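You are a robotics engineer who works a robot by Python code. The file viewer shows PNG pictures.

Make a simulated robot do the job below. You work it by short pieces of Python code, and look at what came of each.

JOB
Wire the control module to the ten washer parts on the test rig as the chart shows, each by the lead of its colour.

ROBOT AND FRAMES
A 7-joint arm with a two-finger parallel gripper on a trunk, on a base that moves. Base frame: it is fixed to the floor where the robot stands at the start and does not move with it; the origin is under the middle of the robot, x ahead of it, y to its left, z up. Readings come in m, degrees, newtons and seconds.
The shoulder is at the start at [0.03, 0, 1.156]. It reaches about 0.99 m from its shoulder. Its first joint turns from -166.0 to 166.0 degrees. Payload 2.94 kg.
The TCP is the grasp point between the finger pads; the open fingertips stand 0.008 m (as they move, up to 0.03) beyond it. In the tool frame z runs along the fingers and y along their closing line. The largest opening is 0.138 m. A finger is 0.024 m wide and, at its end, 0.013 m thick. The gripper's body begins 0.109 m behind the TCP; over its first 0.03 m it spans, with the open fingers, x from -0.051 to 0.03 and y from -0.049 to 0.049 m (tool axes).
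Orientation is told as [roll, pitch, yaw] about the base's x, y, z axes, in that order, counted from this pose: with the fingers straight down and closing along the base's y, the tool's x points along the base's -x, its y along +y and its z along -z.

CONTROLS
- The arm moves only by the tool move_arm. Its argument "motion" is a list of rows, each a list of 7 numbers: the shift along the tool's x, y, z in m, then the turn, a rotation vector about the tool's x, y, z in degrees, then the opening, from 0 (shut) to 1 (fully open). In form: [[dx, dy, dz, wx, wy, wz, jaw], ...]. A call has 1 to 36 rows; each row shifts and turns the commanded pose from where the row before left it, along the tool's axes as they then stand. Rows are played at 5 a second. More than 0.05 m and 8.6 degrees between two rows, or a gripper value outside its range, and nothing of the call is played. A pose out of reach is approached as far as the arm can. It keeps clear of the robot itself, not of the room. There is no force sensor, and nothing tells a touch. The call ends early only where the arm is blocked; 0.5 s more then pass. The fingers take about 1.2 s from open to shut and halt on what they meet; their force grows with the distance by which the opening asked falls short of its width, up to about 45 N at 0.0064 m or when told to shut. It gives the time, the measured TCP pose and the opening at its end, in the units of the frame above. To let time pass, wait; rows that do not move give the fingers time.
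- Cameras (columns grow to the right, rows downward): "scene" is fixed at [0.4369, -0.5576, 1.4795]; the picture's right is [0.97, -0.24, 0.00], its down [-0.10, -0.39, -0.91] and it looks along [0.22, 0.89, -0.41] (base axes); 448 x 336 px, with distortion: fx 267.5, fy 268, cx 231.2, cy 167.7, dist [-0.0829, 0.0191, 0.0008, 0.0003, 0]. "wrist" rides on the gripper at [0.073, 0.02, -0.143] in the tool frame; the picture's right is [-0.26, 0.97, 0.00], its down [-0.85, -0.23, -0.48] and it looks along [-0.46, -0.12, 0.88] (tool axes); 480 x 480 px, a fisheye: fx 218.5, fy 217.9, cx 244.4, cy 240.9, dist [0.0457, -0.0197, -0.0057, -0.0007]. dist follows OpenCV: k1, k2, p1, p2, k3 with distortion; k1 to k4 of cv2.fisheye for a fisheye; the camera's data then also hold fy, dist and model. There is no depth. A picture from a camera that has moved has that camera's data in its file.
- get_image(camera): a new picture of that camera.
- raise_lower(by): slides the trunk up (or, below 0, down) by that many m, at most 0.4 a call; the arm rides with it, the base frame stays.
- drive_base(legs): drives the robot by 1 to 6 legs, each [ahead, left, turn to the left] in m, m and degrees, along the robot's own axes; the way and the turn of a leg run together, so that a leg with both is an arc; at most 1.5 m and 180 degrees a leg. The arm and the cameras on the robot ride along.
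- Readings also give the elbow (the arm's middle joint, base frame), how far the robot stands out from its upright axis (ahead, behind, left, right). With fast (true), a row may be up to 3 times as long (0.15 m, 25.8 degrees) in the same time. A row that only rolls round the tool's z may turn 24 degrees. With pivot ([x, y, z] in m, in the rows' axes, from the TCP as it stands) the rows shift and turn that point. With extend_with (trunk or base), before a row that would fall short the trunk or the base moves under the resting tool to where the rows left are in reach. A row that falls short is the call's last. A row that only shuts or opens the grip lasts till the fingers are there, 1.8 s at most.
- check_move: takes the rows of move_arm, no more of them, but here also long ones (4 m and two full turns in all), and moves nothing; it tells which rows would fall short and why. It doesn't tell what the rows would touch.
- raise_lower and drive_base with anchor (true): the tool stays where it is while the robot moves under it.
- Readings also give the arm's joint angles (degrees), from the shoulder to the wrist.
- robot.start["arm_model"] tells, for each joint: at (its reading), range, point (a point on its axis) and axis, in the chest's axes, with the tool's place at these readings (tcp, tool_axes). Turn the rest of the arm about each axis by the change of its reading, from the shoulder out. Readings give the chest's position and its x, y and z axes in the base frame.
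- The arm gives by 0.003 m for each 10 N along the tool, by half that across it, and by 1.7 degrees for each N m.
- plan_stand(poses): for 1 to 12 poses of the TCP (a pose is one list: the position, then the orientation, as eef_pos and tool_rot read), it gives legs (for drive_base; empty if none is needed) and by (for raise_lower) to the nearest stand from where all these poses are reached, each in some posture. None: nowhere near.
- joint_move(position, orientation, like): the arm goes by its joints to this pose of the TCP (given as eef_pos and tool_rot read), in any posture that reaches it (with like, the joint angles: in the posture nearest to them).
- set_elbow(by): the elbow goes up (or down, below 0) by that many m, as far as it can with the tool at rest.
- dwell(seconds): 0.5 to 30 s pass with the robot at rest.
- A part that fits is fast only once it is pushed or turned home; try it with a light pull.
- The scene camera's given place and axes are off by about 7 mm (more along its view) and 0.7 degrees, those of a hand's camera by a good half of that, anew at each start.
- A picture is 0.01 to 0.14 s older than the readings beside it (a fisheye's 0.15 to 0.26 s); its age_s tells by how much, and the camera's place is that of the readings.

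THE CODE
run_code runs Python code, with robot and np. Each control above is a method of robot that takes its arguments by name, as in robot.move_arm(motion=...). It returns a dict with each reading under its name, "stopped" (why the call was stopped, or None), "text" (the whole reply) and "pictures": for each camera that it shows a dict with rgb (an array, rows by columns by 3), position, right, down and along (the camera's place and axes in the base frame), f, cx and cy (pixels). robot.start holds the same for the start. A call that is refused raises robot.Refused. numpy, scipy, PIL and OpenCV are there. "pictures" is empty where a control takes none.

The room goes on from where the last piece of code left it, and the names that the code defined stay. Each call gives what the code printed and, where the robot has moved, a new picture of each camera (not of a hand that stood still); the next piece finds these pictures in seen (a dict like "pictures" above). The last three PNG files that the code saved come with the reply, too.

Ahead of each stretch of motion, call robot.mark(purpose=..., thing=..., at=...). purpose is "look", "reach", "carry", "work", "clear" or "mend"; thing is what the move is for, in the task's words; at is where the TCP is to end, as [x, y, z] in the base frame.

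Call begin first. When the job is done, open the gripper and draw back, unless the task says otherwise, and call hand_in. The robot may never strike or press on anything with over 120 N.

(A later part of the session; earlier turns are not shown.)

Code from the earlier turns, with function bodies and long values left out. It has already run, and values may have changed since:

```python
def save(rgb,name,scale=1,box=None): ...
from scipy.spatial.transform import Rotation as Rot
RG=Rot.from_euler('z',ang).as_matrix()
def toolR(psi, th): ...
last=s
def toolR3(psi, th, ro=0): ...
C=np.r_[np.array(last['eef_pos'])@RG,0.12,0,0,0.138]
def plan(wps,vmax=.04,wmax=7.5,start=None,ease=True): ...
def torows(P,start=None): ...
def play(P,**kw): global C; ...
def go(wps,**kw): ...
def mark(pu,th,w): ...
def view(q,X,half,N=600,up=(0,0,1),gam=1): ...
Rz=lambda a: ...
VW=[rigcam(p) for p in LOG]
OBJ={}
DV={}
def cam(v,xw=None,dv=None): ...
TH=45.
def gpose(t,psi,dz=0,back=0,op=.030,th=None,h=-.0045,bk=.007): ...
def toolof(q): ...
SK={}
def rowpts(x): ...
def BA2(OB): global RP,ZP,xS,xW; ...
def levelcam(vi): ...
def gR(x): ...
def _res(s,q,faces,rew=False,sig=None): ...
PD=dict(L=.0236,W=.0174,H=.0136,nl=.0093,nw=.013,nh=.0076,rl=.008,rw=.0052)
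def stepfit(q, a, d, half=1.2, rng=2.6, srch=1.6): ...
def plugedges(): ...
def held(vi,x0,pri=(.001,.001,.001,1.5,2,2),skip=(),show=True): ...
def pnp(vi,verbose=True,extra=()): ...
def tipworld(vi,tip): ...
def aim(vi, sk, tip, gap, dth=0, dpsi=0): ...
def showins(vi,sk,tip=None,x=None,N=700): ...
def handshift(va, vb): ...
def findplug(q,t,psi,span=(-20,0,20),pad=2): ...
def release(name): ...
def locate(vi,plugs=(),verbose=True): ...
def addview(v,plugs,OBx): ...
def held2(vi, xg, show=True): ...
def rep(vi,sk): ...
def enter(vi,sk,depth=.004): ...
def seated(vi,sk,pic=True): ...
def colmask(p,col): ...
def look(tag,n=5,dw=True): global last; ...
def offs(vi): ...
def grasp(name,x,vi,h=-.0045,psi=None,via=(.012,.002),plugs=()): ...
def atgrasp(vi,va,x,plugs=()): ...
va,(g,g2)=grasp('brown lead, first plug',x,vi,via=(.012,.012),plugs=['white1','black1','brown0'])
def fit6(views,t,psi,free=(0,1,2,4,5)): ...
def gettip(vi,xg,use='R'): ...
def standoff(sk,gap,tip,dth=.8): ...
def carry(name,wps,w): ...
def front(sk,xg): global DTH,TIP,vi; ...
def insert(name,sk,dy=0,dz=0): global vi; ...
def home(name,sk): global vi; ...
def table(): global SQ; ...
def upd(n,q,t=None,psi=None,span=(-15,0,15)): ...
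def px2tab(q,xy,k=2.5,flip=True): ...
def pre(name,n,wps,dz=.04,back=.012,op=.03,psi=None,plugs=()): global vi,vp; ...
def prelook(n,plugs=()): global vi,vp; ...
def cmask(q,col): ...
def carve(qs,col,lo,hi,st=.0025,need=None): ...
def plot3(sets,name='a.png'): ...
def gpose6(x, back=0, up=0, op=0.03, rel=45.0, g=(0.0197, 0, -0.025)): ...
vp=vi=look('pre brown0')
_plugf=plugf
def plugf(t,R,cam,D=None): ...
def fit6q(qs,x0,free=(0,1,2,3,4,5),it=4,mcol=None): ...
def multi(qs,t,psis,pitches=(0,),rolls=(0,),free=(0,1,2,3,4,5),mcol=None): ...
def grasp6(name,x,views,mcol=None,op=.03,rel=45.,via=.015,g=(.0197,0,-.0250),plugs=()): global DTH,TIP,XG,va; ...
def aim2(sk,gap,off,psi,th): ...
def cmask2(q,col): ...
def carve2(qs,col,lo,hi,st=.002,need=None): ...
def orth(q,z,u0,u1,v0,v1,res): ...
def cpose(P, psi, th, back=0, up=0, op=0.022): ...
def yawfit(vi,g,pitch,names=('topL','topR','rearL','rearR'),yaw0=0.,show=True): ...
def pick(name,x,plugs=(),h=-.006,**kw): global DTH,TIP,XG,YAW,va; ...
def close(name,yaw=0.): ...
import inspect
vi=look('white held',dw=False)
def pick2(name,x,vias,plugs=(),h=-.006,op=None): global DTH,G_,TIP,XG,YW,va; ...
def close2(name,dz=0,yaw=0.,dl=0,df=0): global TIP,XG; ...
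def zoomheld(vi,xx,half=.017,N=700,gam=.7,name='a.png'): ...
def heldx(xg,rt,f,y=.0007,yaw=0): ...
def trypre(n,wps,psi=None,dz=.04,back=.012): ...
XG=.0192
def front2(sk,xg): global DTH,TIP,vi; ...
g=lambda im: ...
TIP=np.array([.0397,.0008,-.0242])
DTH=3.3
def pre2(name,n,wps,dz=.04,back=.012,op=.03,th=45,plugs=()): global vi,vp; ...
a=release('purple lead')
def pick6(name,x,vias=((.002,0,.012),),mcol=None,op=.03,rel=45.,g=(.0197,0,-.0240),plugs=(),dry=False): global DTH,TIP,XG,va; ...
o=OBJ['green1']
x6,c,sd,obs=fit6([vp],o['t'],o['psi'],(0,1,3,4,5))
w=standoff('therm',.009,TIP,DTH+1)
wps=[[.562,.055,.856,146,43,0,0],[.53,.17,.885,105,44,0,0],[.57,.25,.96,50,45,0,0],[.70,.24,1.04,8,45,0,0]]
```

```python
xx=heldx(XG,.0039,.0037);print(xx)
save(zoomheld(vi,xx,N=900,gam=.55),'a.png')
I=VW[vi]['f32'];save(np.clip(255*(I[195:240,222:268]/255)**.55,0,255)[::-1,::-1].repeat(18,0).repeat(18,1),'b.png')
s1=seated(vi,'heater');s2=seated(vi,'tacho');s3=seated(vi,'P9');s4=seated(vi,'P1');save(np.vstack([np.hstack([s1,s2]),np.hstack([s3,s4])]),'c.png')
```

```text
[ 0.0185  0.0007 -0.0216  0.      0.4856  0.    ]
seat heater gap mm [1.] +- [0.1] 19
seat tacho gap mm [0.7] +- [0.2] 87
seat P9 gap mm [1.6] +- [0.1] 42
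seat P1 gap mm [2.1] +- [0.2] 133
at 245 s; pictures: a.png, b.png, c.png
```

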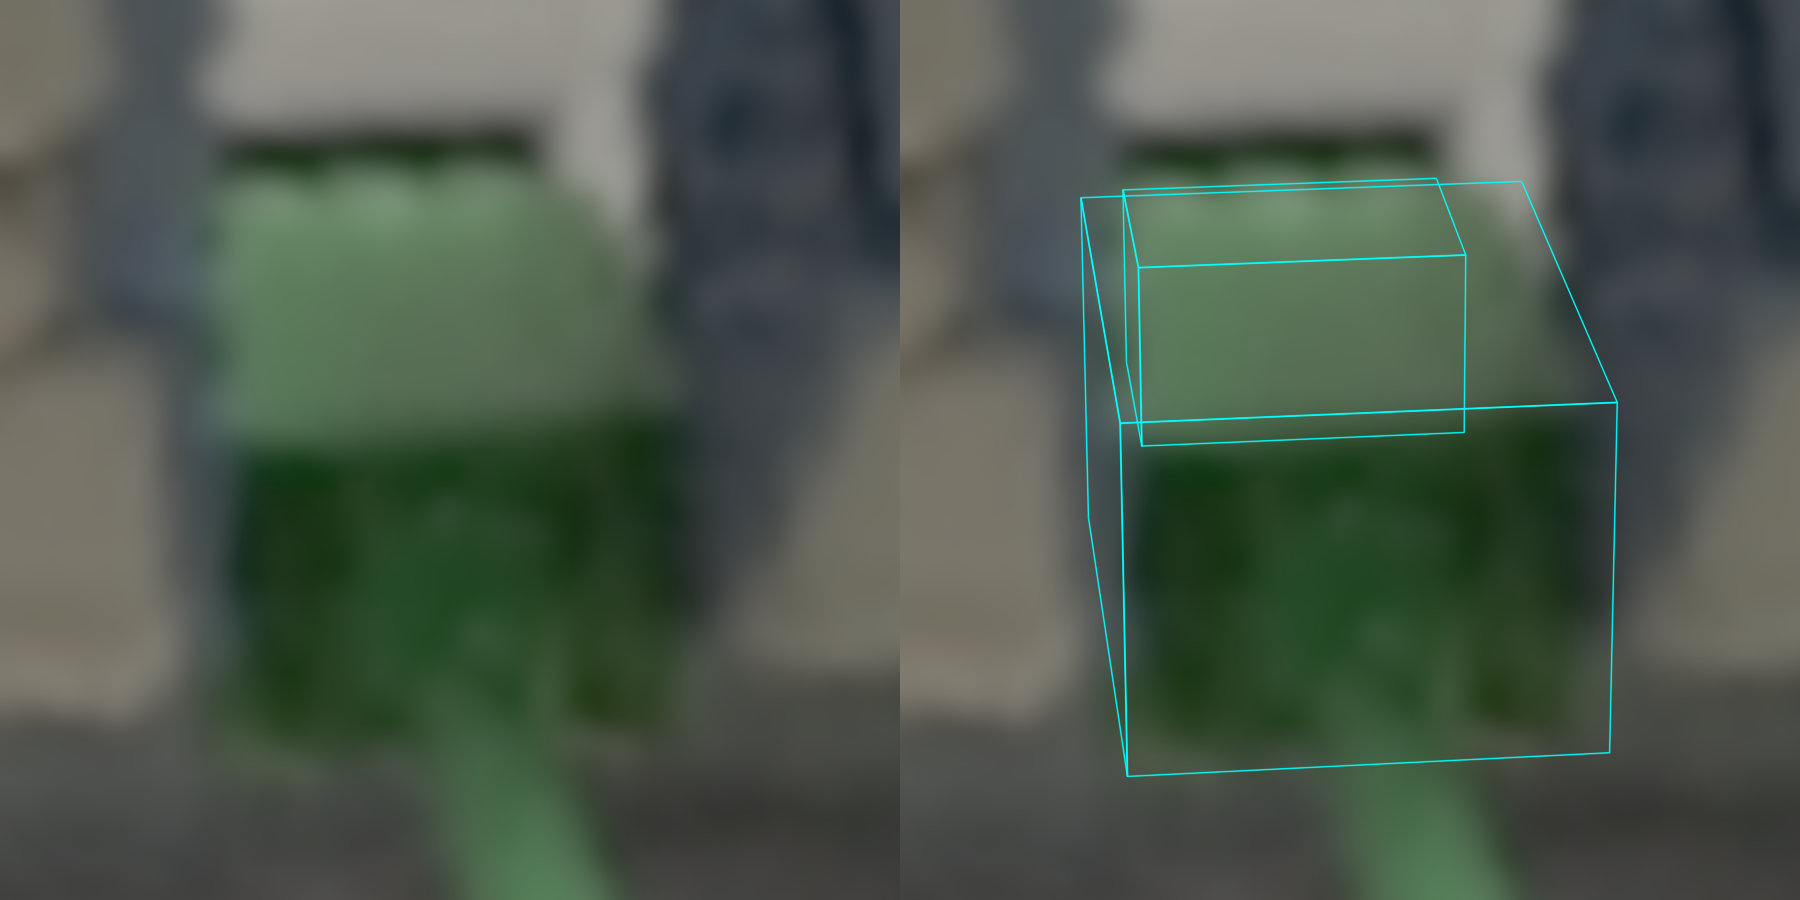

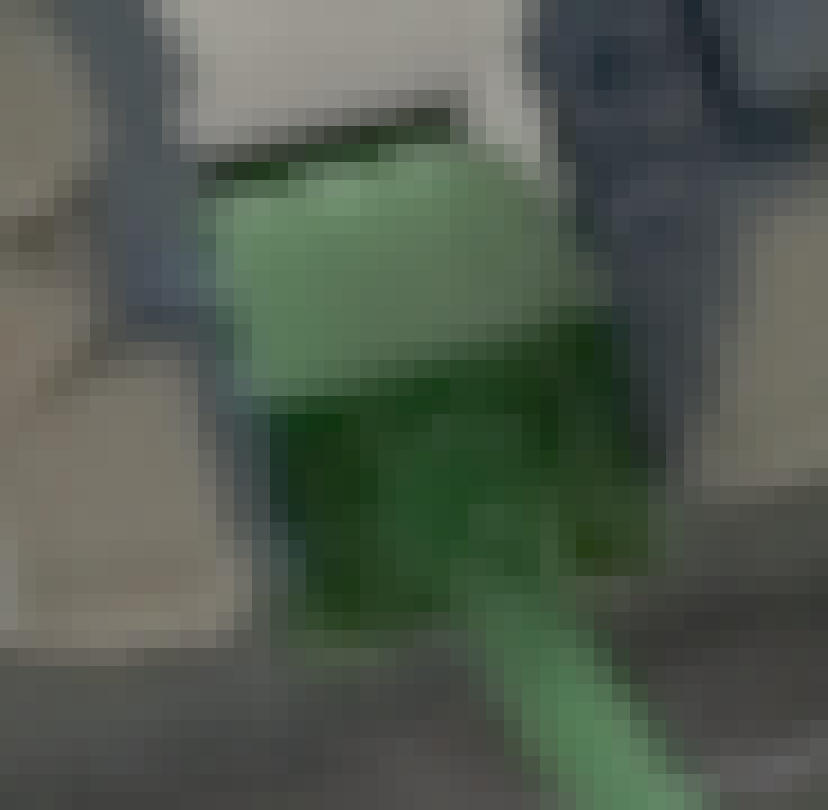

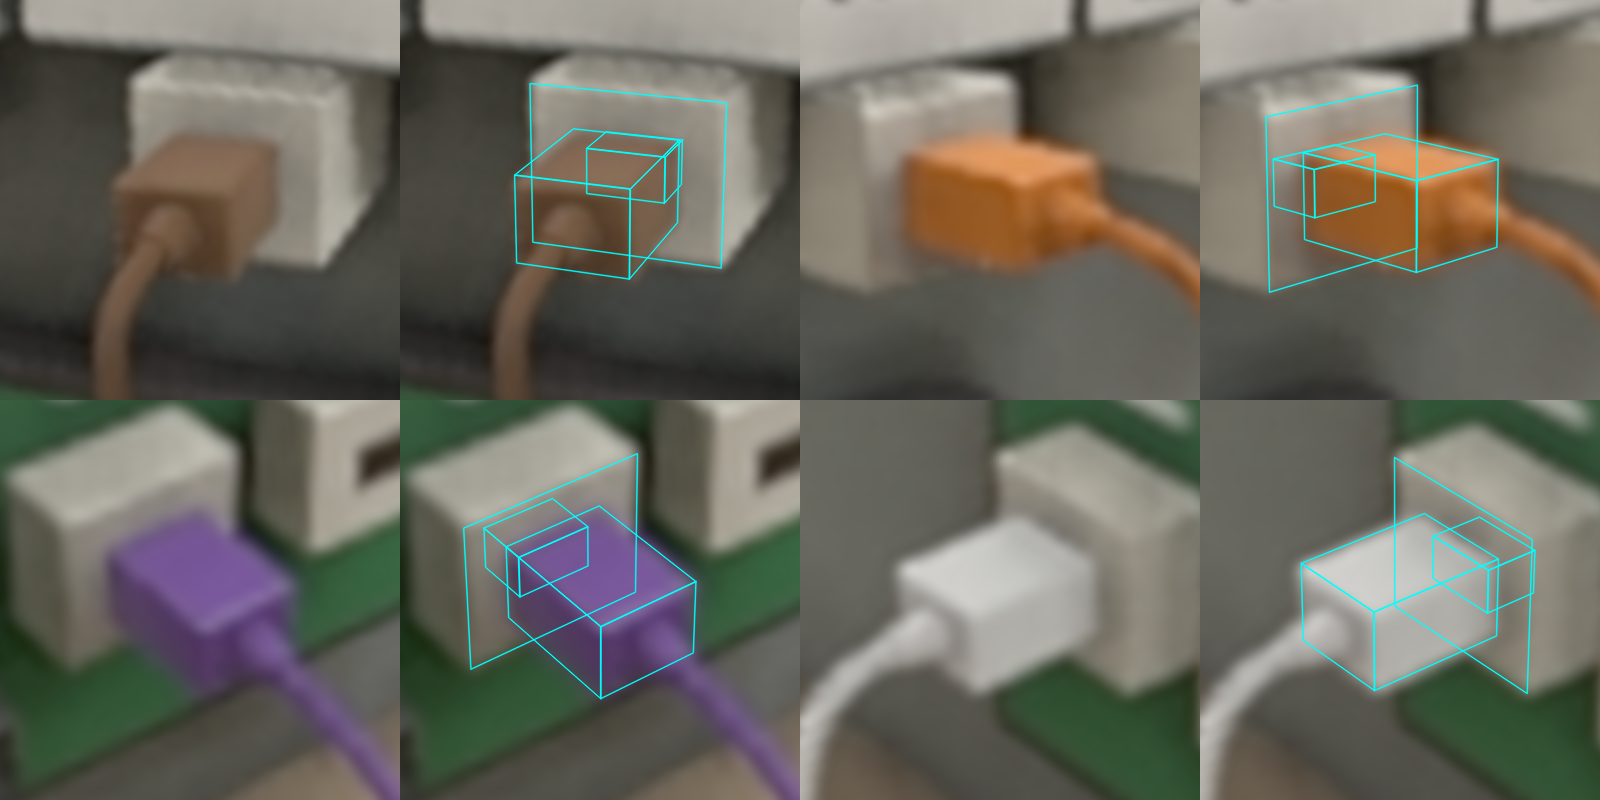

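```python
TIP=np.array([.0401,.0011,-.0219]);DTH=.3
ok=insert('green lead','therm')
```

```text
t 246.6 stop None rig [0.8435 0.2286 1.0487] rot [-0.1, -45.0, 11.9] op 0.0179 q [-18.0, 27.5, -25.3, 110.2, -84.0, -11.4, 88.4]
   err mm,deg [-2.2  0.8 -0.5] [-0.07  0.3   0.43]
pnp ['P2', 'P3', 'P4', 'P10', 'door', 'level', 'flow'] rms 0.03 off [-1.89  1.29  0.33] [-0.19  0.16  0.09]
   TIP [3.09 0.16 0.79]
t 248.0 stop None rig [0.8452 0.2294 1.0492] rot [0.1, -44.4, 11.5] op 0.0179 q [-17.6, 28.3, -25.2, 108.6, -91.4, -11.8, 96.2]
   err mm,deg [-12.4   1.6   0. ] [0.07 0.9  0.17]
pnp ['P2', 'P3', 'P10', 'door', 'level'] rms 0.03 off [-11.71   1.18   0.84] [0.07 0.83 0.05]
   TIP [4.83 0.12 0.83]
t 249.6 stop None rig [0.8447 0.2293 1.0487] rot [0.1, -45.1, 11.4] op 0.0179 q [-17.6, 27.4, -25.0, 110.2, -82.5, -11.5, 87.1]
   err mm,deg [ 2.   1.5 -0.5] [0.07 0.2  0.07]
pnp ['P2', 'P3', 'P10', 'door', 'level'] rms 0.02 off [2.67 1.17 0.27] [ 0.08 -0.06  0.05]
   TIP [4.64 0.11 0.89]
rearTop 3.65 (snr 15) bottom 4.85 (10) front/nose 4.20 (11) frontR 3.40 (19); nose-front 0.48
HOLDS
at 250 s; pictures: scene, wrist, a.png
```

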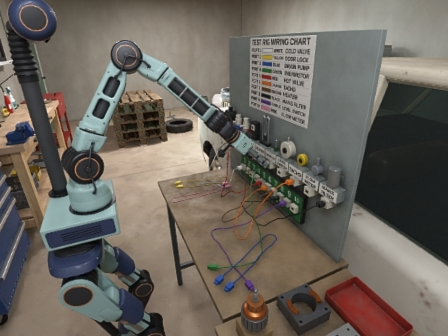

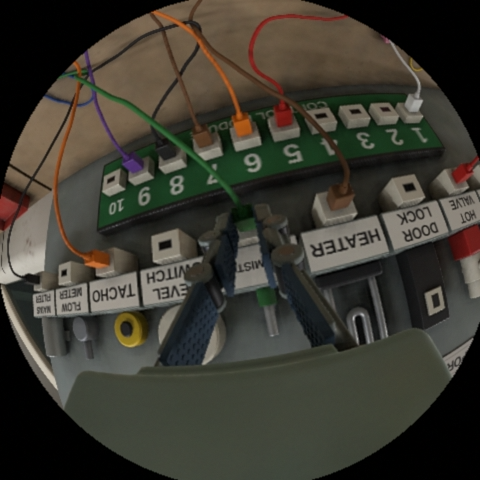

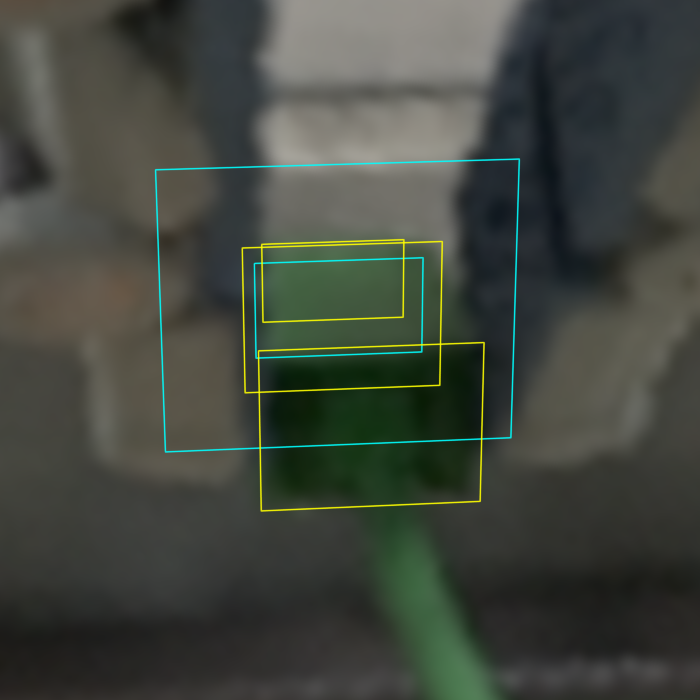

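```python
im=table();save(im,'c.png');o=OBJ['green1'];ob=upd('green1',SQ,t=(.546,.009,ZP),psi=150);save(ob.pic(400),'a.png')
wps=[[.71,.19,1.08,15,45,0,.03],[.62,.09,1.03,75,45,0,.03],[.575,.02,.94,128,42,0,.03]];trypre('green1',wps)
```

```text
green1 [  0.5467   0.0099 149.7728] 7 [0.0009 0.0006 1.9237]
26
every row is in reach
at 250 s; pictures: scene, wrist, c.png, a.png
```

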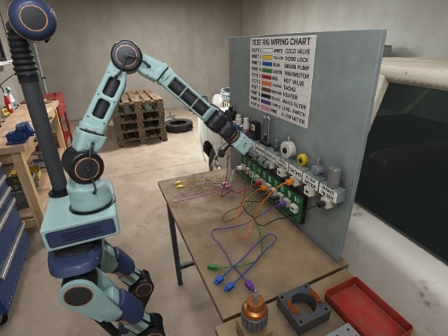

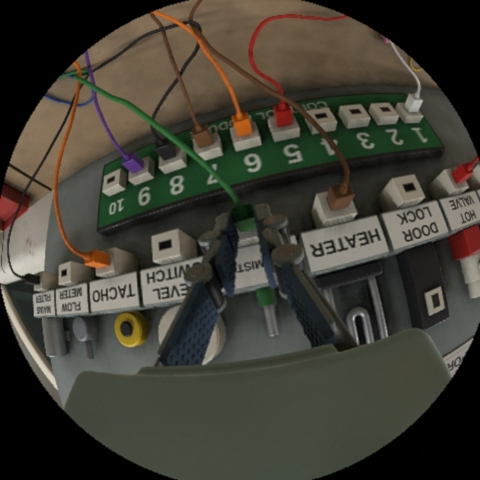

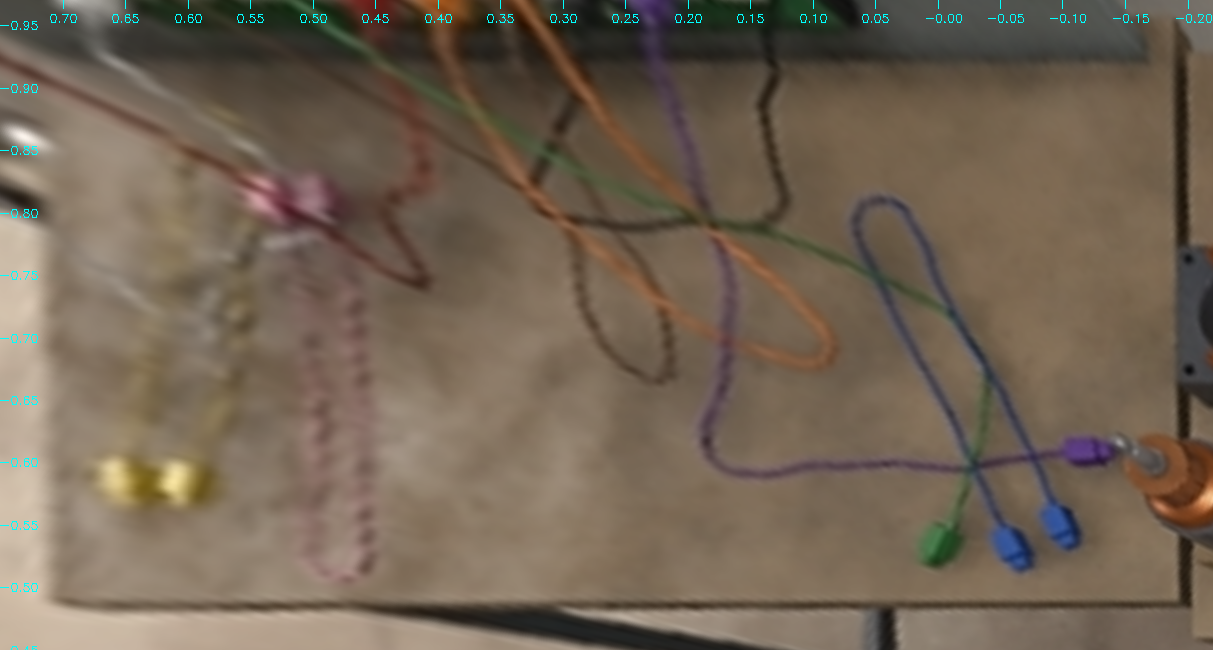

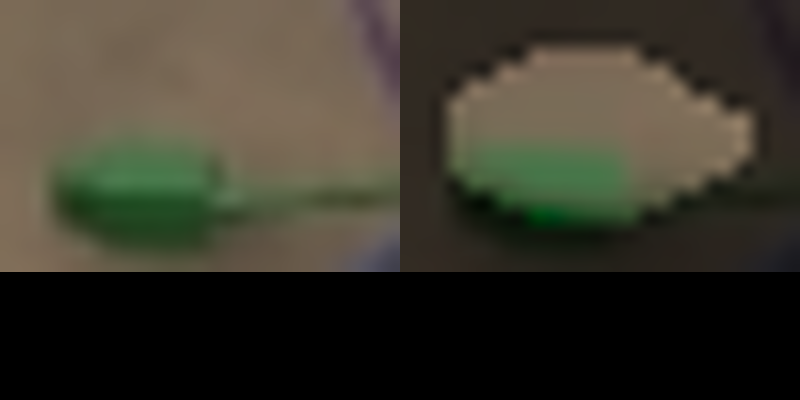

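```python
ob=upd('green1',SQ,t=(.537,-.003,ZP),psi=157);save(ob.pic(400),'a.png')
x6,c,sd,obs=multi([SQ],OBJ['green1']['t'],(155,),pitches=(5,),free=(0,1,3,4,5));print(sd)
```

```text
green1 [  0.5363  -0.0023 145.1673] 18 [0.0004 0.0003 1.3367]
    [  0.5359  -0.0037   0.8088  17.966    4.9127 143.0939] 12.7
[0.0004 0.0004 2.2677 2.5667 2.7027]
at 250 s; pictures: a.png
```

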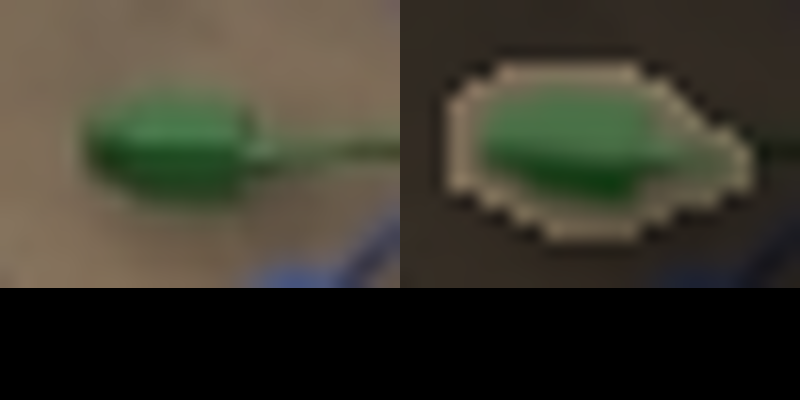

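```python
x6,c,sd,obs=multi([SQ],[.536,-.003,.8110],(150,160),pitches=(5,),rolls=(90,),free=(0,1,3,4,5));print(sd)
save(np.hstack([obs[0].pic(500),view(SQ,[.54,0,.81],.04,500,gam=.7)['rgb']]),'a.png')
```

```text
[  0.5351  -0.0058   0.811   92.5243  -2.0235 150.5507] 10.6
    [  0.5362  -0.0061   0.811   90.2189  -9.4409 159.5369] 11.2
[0.0002 0.0003 1.6654 2.9429 3.0261]
at 250 s; pictures: a.png
```

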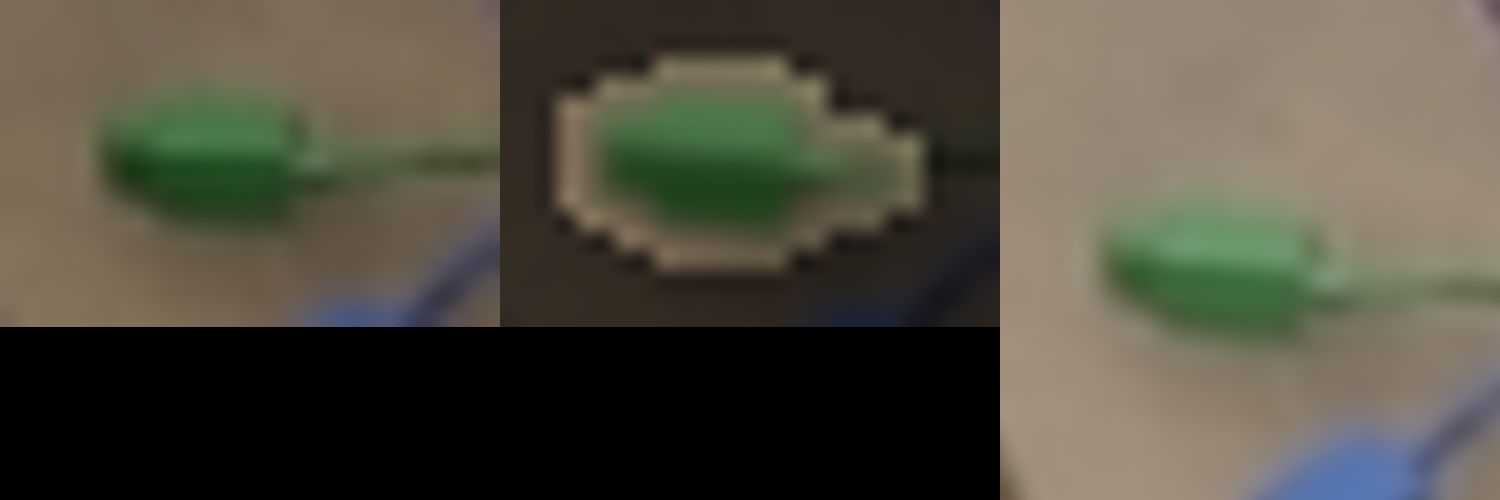

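```python
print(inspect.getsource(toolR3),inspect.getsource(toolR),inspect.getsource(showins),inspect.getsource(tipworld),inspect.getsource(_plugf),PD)
OBJ['green1'].update(t=np.array([.5355,-.006,.8107]),psi=153.)
o=OBJ['green1'];w=gpose(o['t'],o['psi'],.04,.012,op=.028,th=42)
a=release('green lead');wps=[[.71,.19,1.08,15,45,0,.03],[.62,.09,1.03,75,45,0,.03],[.568,.005,.94,128,42,0,.03]]
mark('reach','green lead',w);go([a]+wps+[w])
vp=vi=look('pre green1');locate(vi,['blue0','blue1']);q=cam(vi)
x6,c,sd,obs=multi([q],o['t'],(150,158),pitches=(3,),rolls=(0,90),free=(0,1,3,4,5));print(sd)
save(np.hstack([view(q,o['t'],.05,600,gam=.7)['rgb'],obs[0].pic(600)[:,600:]]),'a.png');save(q['rgb'][::-1,::-1],'b.png',2)
```

```text
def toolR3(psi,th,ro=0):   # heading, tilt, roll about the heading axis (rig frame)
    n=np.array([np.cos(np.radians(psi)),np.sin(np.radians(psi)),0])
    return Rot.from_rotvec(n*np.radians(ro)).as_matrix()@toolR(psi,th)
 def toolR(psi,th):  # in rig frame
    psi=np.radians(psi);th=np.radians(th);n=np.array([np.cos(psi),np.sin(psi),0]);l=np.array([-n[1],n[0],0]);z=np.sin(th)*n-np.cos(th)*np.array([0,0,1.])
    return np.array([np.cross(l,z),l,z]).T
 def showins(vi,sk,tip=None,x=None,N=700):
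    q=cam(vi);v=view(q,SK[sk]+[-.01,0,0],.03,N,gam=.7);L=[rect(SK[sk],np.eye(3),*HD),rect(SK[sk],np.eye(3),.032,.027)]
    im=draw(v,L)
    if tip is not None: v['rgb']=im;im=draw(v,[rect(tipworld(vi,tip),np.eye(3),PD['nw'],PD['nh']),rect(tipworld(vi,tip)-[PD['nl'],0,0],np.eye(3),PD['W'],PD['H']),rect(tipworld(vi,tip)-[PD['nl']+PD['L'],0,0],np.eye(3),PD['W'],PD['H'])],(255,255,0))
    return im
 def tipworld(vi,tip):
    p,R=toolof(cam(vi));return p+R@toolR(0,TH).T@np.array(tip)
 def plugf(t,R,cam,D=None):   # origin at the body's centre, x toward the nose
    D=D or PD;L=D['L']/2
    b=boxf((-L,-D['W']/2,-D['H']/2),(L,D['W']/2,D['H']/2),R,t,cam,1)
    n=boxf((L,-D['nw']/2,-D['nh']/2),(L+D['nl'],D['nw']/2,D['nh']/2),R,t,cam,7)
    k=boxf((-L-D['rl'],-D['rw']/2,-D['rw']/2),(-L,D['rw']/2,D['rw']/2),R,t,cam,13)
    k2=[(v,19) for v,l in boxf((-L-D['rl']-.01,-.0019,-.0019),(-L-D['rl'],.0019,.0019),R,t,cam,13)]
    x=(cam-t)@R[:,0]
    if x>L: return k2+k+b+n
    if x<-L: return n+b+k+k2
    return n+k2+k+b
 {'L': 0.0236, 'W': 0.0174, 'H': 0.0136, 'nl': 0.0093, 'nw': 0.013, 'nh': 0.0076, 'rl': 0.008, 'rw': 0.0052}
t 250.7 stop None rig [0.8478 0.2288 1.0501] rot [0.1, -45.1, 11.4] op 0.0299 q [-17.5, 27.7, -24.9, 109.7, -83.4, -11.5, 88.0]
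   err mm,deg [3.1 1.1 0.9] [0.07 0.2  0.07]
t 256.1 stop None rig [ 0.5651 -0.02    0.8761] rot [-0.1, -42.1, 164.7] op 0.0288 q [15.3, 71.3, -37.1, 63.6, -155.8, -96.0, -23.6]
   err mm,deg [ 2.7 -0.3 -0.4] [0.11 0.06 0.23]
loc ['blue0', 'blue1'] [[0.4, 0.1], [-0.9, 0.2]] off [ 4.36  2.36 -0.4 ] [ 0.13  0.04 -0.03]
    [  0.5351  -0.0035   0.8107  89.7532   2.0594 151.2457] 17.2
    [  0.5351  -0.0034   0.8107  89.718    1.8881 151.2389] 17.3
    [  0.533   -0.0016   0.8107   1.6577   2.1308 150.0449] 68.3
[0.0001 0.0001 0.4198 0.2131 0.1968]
at 257 s; pictures: scene, wrist, a.png, b.png
```

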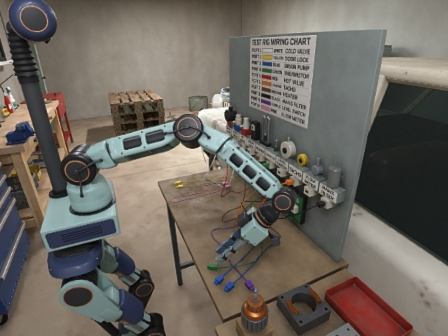

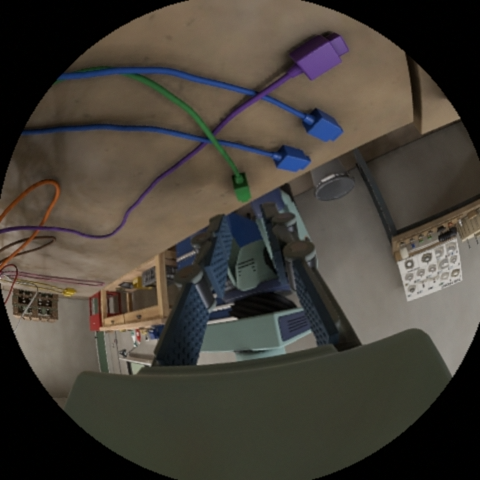

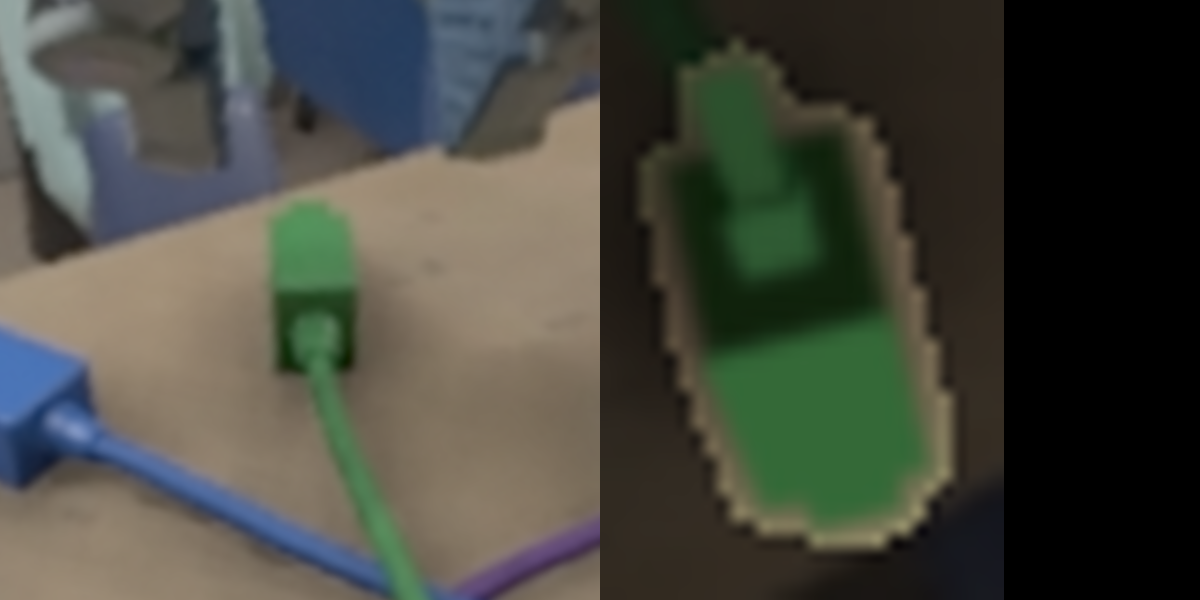

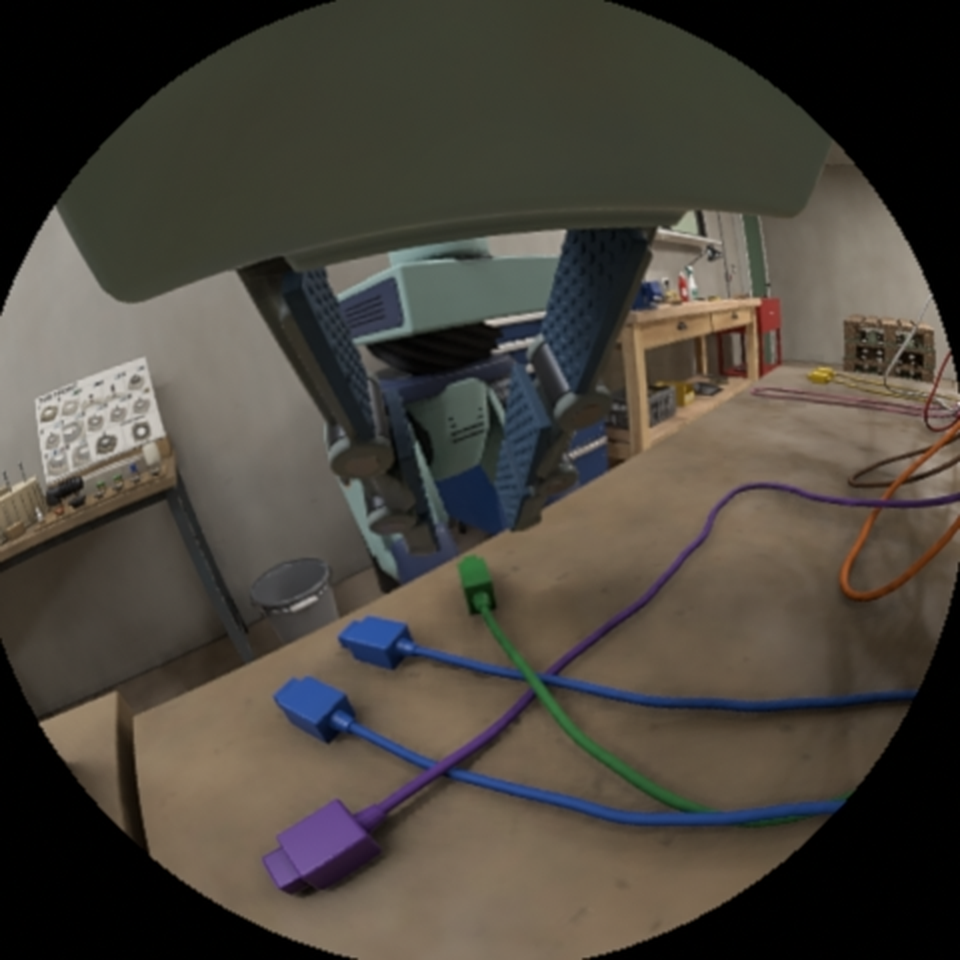

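```python
from contextlib import contextmanager
@contextmanager
def side(on=True):
    def sw(): PD['W'],PD['H'],PD['nw'],PD['nh']=PD['H'],PD['W'],PD['nh'],PD['nw']
    if on: sw()
    try: yield
    finally:
        if on: sw()
def standoff3(sk,gap,tip,dth=.8,roll=0):
    w=np.r_[0,0,0,0,TH+dth,roll,0.];w[:3]=SK[sk]-[gap,0,0]-toolR3(*w[3:6])@toolR(0,TH).T@tip-np.array([.0018,.001,0]);return w
xg=np.array([.5351,-.0035,.8110,0,2.0,151.2]);wg=gpose6(xg,g=(.0197,0,-.024))
ws=standoff3('P4',.009,np.array([.0408,.0007,-.024]),0,-90);print(wg.round(3),ws.round(3))
wpsG=[[.535,.005,.86,147,43,0,0],[.515,.12,.90,105,44,-8,0],[.55,.27,.95,48,45,-35,0],[.65,.36,.945,10,45,-75,0],[.76,.368,.925,0,45,-90,0]]
P=plan([wg]+wpsG+[ws,ws+[.028,0,0,0,0,0,0]]);print(len(P));r=robot.check_move(motion=torows(P[-1::-1][::2][::-1] if len(P)>36 else P));print(r['text'])
```

```text
[  0.552  -0.013   0.836 151.2    43.      0.      0.03 ] [  0.84    0.367   0.907   0.     45.    -90.      0.   ]
31
would fall short: row 14, 15, 16, 17, 18, 19, 20, 21, 22, 23, 24, 25, 26, 27, 28, 29, 30 (row 14: joint 4 at its end (1 is at the shoulder); short by 0.004 m and 2.0 degrees; another posture of the arm reaches the last pose; with extend_with the robot looks for a place from which the rows are in reach)
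at 257 s; pictures: scene, wrist
```

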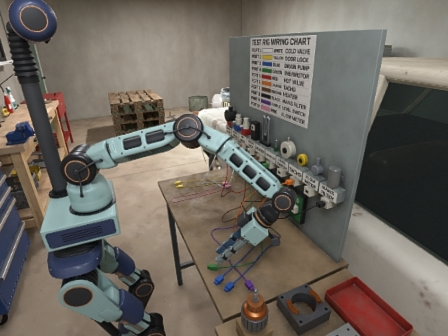

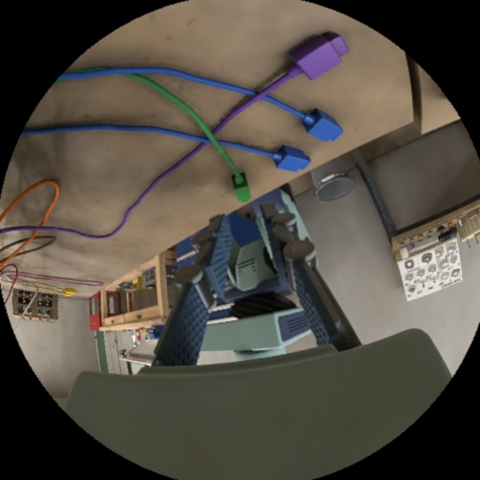

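```python
wpsG=[[.535,.005,.86,147,43,0,0],[.53,.12,.90,110,44,0,0],[.62,.26,.96,55,45,-20,0],[.70,.35,.955,15,45,-65,0],[.77,.368,.925,0,45,-90,0]]
P=plan([wg]+wpsG+[ws,ws+[.028,0,0,0,0,0,0]]);print(len(P));r=robot.check_move(motion=torows(P));print(r['text'])
```

```text
31
would fall short: row 17, 18, 19, 20, 21, 22, 23, 24, 25, 26, 27, 28 (row 17: joint 4 at its end (1 is at the shoulder); short by 0.014 m and 6.0 degrees; another posture of the arm reaches the last pose; with extend_with the robot looks for a place from which the rows are in reach)
at 257 s; pictures: scene, wrist
```

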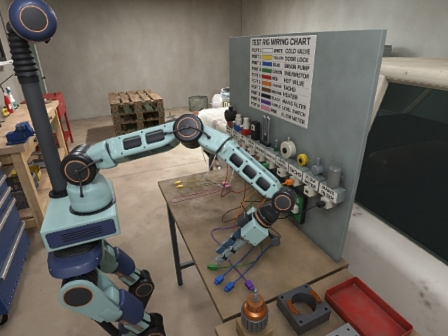

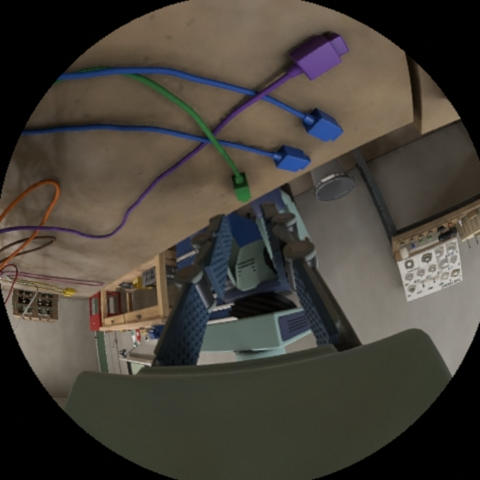

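```python
AM=robot.start['arm_model'];print([k for k in last.keys()]);print(last['text'][-700:])
```

```text
['stopped', 'text', 'time', 'eef_pos', 'tool_rot', 'opening', 'joint angles', 'elbow', 'trunk travel left (down, up)', 'robot x, y, heading', 'stands out', 'chest position', 'chest axes', 'pictures']
time: 256.6
eef_pos: [0.5579, 0.0922, 0.876]
tool_rot: [-0.1, -42.1, 164.6]
opening: 0.0288
joint angles: [15.3, 71.3, -37.1, 63.6, -155.8, -95.9, -23.6]
elbow: [0.4929, 0.2414, 1.2452]
trunk travel left (down, up): [-0.376, 0.078]
robot x, y, heading: [0.12, 0.2823, 11.5]
stands out: [0.618, 0.283, 0.283, 0.411]
chest position: [0.1172, 0.2774, 1.1534]
chest axes: [[0.9798, 0.1998, 0.0], [-0.1998, 0.9798, 0.0], [0.0, 0.0, 1.0]]
at 257 s; pictures: none, as the robot has not moved
```

```python
def afk(q,rd=None):
    rd=rd or last;T=np.eye(4);pts=[]
    for i in range(7):
        p=np.array(AM['point'][i]);a=np.array(AM['axis'][i]);a=a/np.linalg.norm(a);R=Rot.from_rotvec(a*np.radians(q[i]-AM['at'][i])).as_matrix()
        pts.append(T[:3,:3]@p+T[:3,3]);M=np.eye(4);M[:3,:3]=R;M[:3,3]=p-R@p;T=T@M
    Rc=RG.T@np.array(rd['chest axes']).T;pc=RG.T@np.array(rd['chest position'])
    return pc+Rc@(T[:3,:3]@AM['tcp']+T[:3,3]),Rc@T[:3,:3]@np.array(AM['tool_axes']).T,np.array(pts)@Rc.T+pc
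p,R,pts=afk(last['joint angles']);print(p,C[:3],pts.round(3));SH=pts[1]
for q4 in(2,60,120,140,147): print(q4,np.linalg.norm(np.diff(afk([0,0,0,q4,0,0,0])[2][[1,5]],axis=0)).round(3))
def wr(w): return np.array(w[:3])-.272*toolR3(*w[3:6])[:,2]
for i,w in enumerate(P): print(i+1,w[:6].round(2),wr(w).round(2),np.linalg.norm(wr(w)-SH).round(3))
```

```text
[ 0.5666 -0.0198  0.8752] [ 0.5624 -0.0197  0.8765] [[ 0.2    0.249  1.013]
 [ 0.2    0.249  1.153]
 [ 0.298  0.222  1.188]
 [ 0.532  0.137  1.243]
 [ 0.613  0.062  1.205]
 [ 0.729 -0.102  1.077]
 [ 0.687 -0.081  1.025]]
2 0.711
60 0.649
120 0.414
140 0.307
147 0.267
1 [  0.56  -0.02   0.86 152.81  42.42   0.  ] [ 0.72 -0.1   1.06] 0.638
2 [  0.54  -0.01   0.84 149.65  43.     0.  ] [ 0.7  -0.1   1.04] 0.622
3 [  0.53   0.02   0.87 143.53  43.03   0.  ] [ 0.68 -0.09  1.07] 0.598
4 [  0.53   0.04   0.88 136.15  43.2    0.  ] [ 0.67 -0.09  1.08] 0.58
5 [  0.53   0.07   0.88 128.77  43.43   0.  ] [ 0.65 -0.08  1.08] 0.561
6 [  0.53   0.09   0.89 121.39  43.67   0.  ] [ 0.63 -0.07  1.09] 0.54
7 [  0.53   0.11   0.9  114.01  43.9    0.  ] [ 0.61 -0.06  1.09] 0.517
8 [  0.53   0.13   0.9  106.63  44.08  -0.11] [ 0.58 -0.05  1.1 ] 0.491
9 [ 0.54  0.15  0.91 99.32 44.24 -1.04] [ 0.56 -0.04  1.11] 0.465
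10 [ 0.54  0.17  0.92 92.14 44.41 -2.73] [ 0.54 -0.02  1.12] 0.439
11 [ 0.56  0.19  0.93 85.12 44.57 -5.02] [ 0.52 -0.    1.13] 0.411
12 [ 0.57  0.2   0.94 78.27 44.71 -7.76] [0.51 0.02 1.13] 0.382
13 [  0.58   0.22   0.95  71.57  44.84 -10.87] [0.49 0.05 1.14] 0.352
14 [  0.6    0.24   0.96  65.02  44.93 -14.26] [0.48 0.08 1.14] 0.322
15 [  0.61   0.25   0.96  58.58  44.99 -17.88] [0.46 0.12 1.14] 0.294
16 [  0.62   0.27   0.96  52.29  45.   -21.74] [0.45 0.16 1.14] 0.268
17 [  0.63   0.28   0.96  46.47  45.   -26.27] [0.44 0.2  1.13] 0.247
18 [  0.64   0.29   0.96  41.11  45.   -31.34] [0.43 0.24 1.12] 0.236
19 [  0.65   0.31   0.96  36.12  45.   -36.78] [0.43 0.29 1.11] 0.236
20 [  0.66   0.32   0.96  31.42  45.   -42.47] [0.43 0.33 1.1 ] 0.249
21 [  0.67   0.33   0.96  26.93  45.   -48.33] [0.43 0.37 1.09] 0.271
22 [  0.68   0.34   0.96  22.58  45.   -54.3 ] [0.44 0.41 1.07] 0.301
23 [  0.69   0.34   0.96  18.31  45.   -60.32] [0.46 0.44 1.05] 0.337
24 [  0.7    0.35   0.95  14.06  45.   -66.36] [0.47 0.48 1.03] 0.376
25 [  0.71   0.36   0.95  10.09  45.   -72.58] [0.49 0.5  1.01] 0.414
26 [  0.73   0.36   0.95   6.3   45.   -78.91] [0.51 0.53 0.98] 0.454
27 [  0.74   0.37   0.94   2.62  45.   -85.31] [0.54 0.55 0.95] 0.495
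28 [  0.77   0.37   0.92   0.    45.   -90.  ] [0.58 0.56 0.92] 0.542
29 [  0.81   0.37   0.91   0.    45.   -90.  ] [0.62 0.56 0.91] 0.573
30 [  0.85   0.37   0.91   0.    45.   -90.  ] [0.66 0.56 0.91] 0.604
31 [  0.87   0.37   0.91   0.    45.   -90.  ] [0.68 0.56 0.91] 0.619
at 257 s; pictures: none, as the robot has not moved
```

```python
wpsG=[[.535,.005,.86,147,43,0,0],[.53,.12,.90,110,44,0,0],[.63,.22,.975,62,45,0,0],[.71,.30,.995,16,45,-12,0],[.735,.36,.965,0,45,-58,0],[.775,.368,.925,0,45,-90,0]]
P=plan([wg]+wpsG+[ws,ws+[.028,0,0,0,0,0,0]]);print(len(P),min(np.linalg.norm(wr(w)-SH) for w in P));r=robot.check_move(motion=torows(P[:36]));print(r['text'])
def pick6(name,x,vias=((.002,0,.012),),mcol=None,op=.03,rel=45.,g=(.0197,0,-.0240),plugs=(),sd_=False):
    global va,XG,TIP,DTH,X6
    off=offs(vp);off[2]=.0008;x=np.array(x,float);x[5]+=360*np.round((C[3]-x[5])/360);xs=x.copy();xs[:3]-=off
    w=gpose6(xs,op=op,rel=rel,g=g);R=Rz(x[5]);W=[]
    for b,l,u in vias: a=w.copy();a[:3]+=R@[-b,l,u];W.append(a)
    P=plan(W+[w],vmax=.02);r=robot.check_move(motion=torows(P))
    if 'every row' not in r['text']: print(w.round(4),r['text']);return
    mark('reach',name,w);play(P)
    va=look('at '+name);ez=(RG.T@last['eef_pos'])[2]
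    try: locate(va,plugs)
    except Exception as e: print('no loc');DV.pop(va,None)
    p,R=toolof(cam(va));Q=toolR(0,TH)@R.T;g1=Q@(x[:3]-p)
    with side(sd_):
        x2,c,sd,obs=fit6q([cam(va)],x,(0,1,3,4,5),mcol=mcol);X6=x2
        g=Q@(x2[:3]-p);e=Rot.from_matrix(Q@gR(x2)).as_euler('xyz',degrees=True);print('plug',x2.round(4),round(c),'in jaws',(g*1e3).round(1),'from pre',(g1*1e3).round(1),'rpy',e.round(1))
        xz=g[0]+(ez-p[2])*2.2;print('   x by z reading',round(xz*1e3,1))
        x3,c3,_,_=fit6q([cam(va)],x2,mcol=mcol);print('   x by size',(Q@(x3[:3]-p)*1e3).round(1),round(c3))
        XG=(g[0]+g1[0]+xz)/3
        if not sd_: TIP,DTH=gettip(va,XG)
        else:
            cp=levelcam(va)['position'];gg=cp+(g-cp)*(XG-cp[0])/(g[0]-cp[0]);DTH=e[1];TIP=np.array([XG+.0211,.0007,gg[2]-.0211*np.radians(DTH)]);print('   tip',TIP*1e3)
    save(np.hstack([view(levelcam(va),[.0197,0,-.0252],.035,600,gam=.7)['rgb'],obs[0].pic(600)[:,600:]]),'a.png');save(VW[va]['rgb'][::-1,::-1],'b.png',2);return g,e
if 'every row' in r['text']: pick6('green lead',xg,op=.027,plugs=['blue0','blue1'],sd_=True)
```

```text
35 0.3134894091258837
every row is in reach
t 257.9 stop None rig [ 0.5506 -0.0155  0.8359] rot [0.0, -43.0, 162.9] op 0.027 q [12.8, 77.6, -43.4, 64.9, -147.8, -94.5, -26.6]
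   err mm,deg [ 3.3 -0.6  1. ] [0.  0.  0.3]
loc ['blue0', 'blue1'] [[0.2, -0.2], [-1.0, 0.2]] off [4.05 2.92 0.16] [0.16 0.01 0.11]
plug [  0.5345  -0.0045   0.811    1.2683   0.1638 154.7018] 42 in jaws [ 19.2   1.5 -23.4] from pre [ 19.1   0.4 -23.4] rpy [ 1.3 -1.8  3.4]
   x by z reading 21.1
   x by size [ 18.2   0.5 -23.3] 60
   tip [ 40.9064   0.7    -23.0284]
at 258 s; pictures: scene, wrist, a.png, b.png
```

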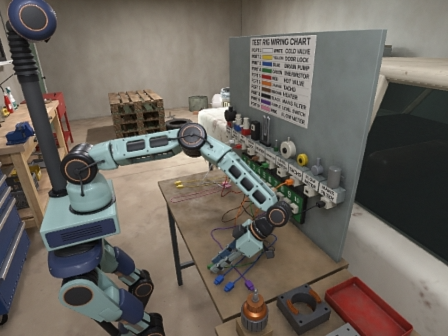

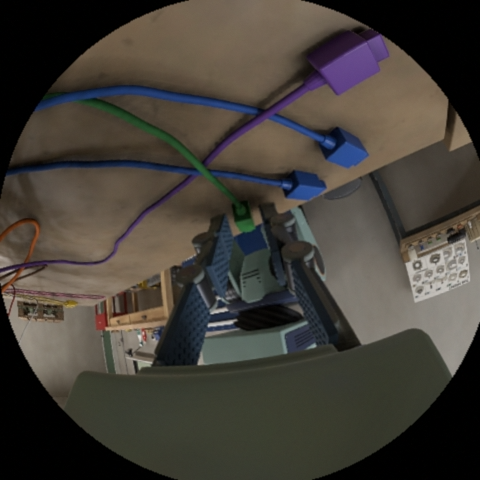

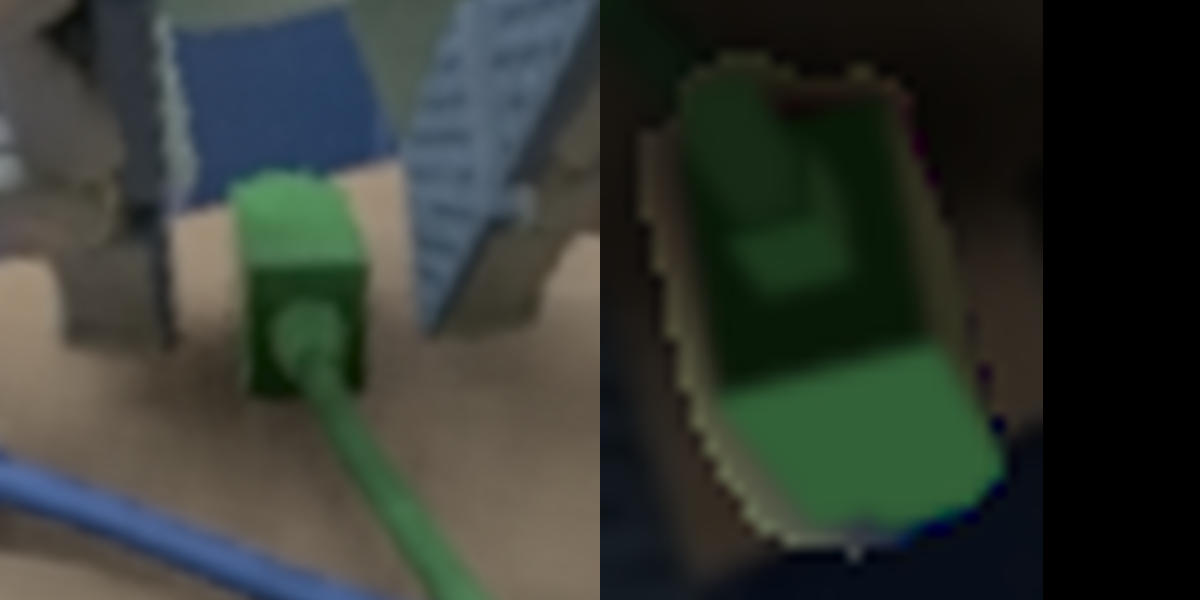

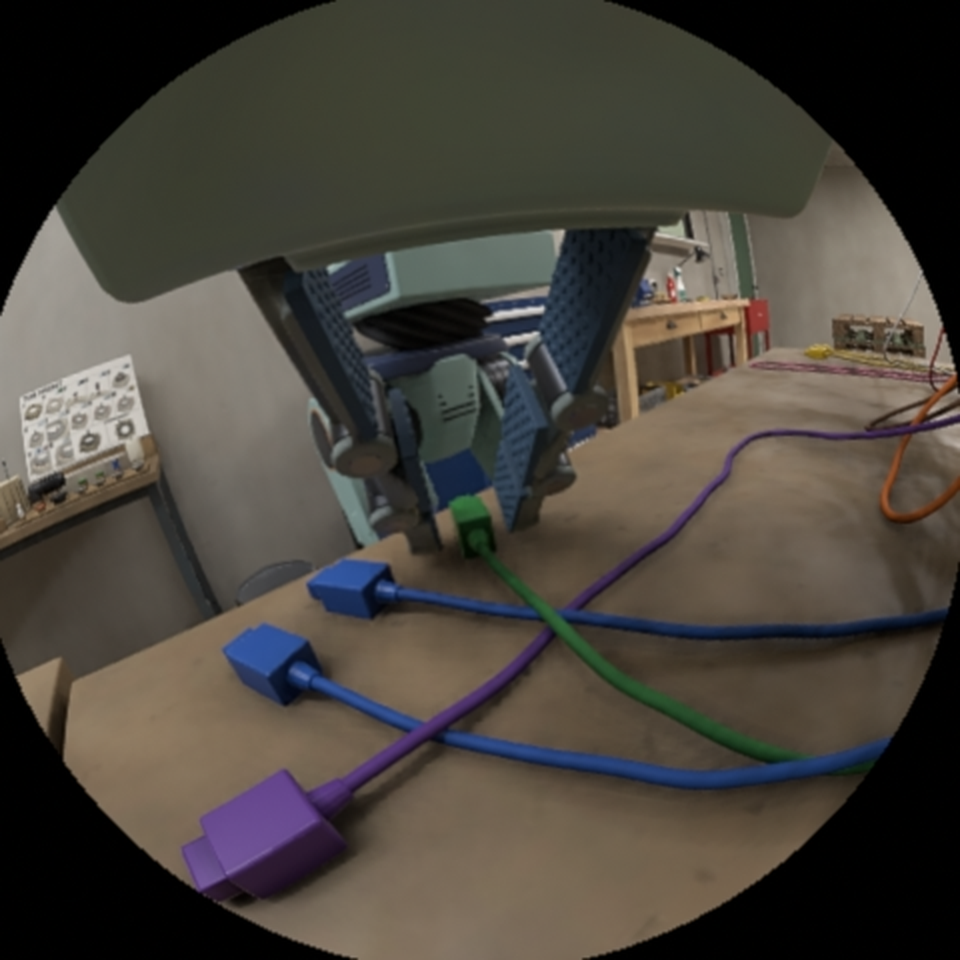

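```python
with side():
    a=zoomheld(va,np.array([.0198,.0001,-.0236,0,0,0]),N=900,half=.019)
    q=cam(va);x2,c,sd,obs=fit6q([q],X6,(0,1,3,4,5),mcol=['blue']);p,R=toolof(q);Q=toolR(0,TH)@R.T;print(Q@(x2[:3]-p)*1e3,Rot.from_matrix(Q@gR(x2)).as_euler('xyz',degrees=True),c)
    xx=yawfit(va,np.array([.0198,.0001,-.0236]),0)
save(a,'a.png')
```

```text
[ 22.4118  -0.2213 -23.3014] [-3.8982 -7.1636 -0.8032] 30.485865475622035
   y 0.49 yaw 0.7 sd 0.4 [('topL', -0.7), ('topL', 0.1), ('topL', 0.1), ('topR', -0.0), ('topR', 0.0), ('topR', -0.0), ('topR', 0.0), ('rearL', 0.0), ('rearL', -0.1), ('rearL', -0.6), ('rearR', 0.1), ('rearR', 0.1), ('rearR', 0.2)]
at 258 s; pictures: a.png
```

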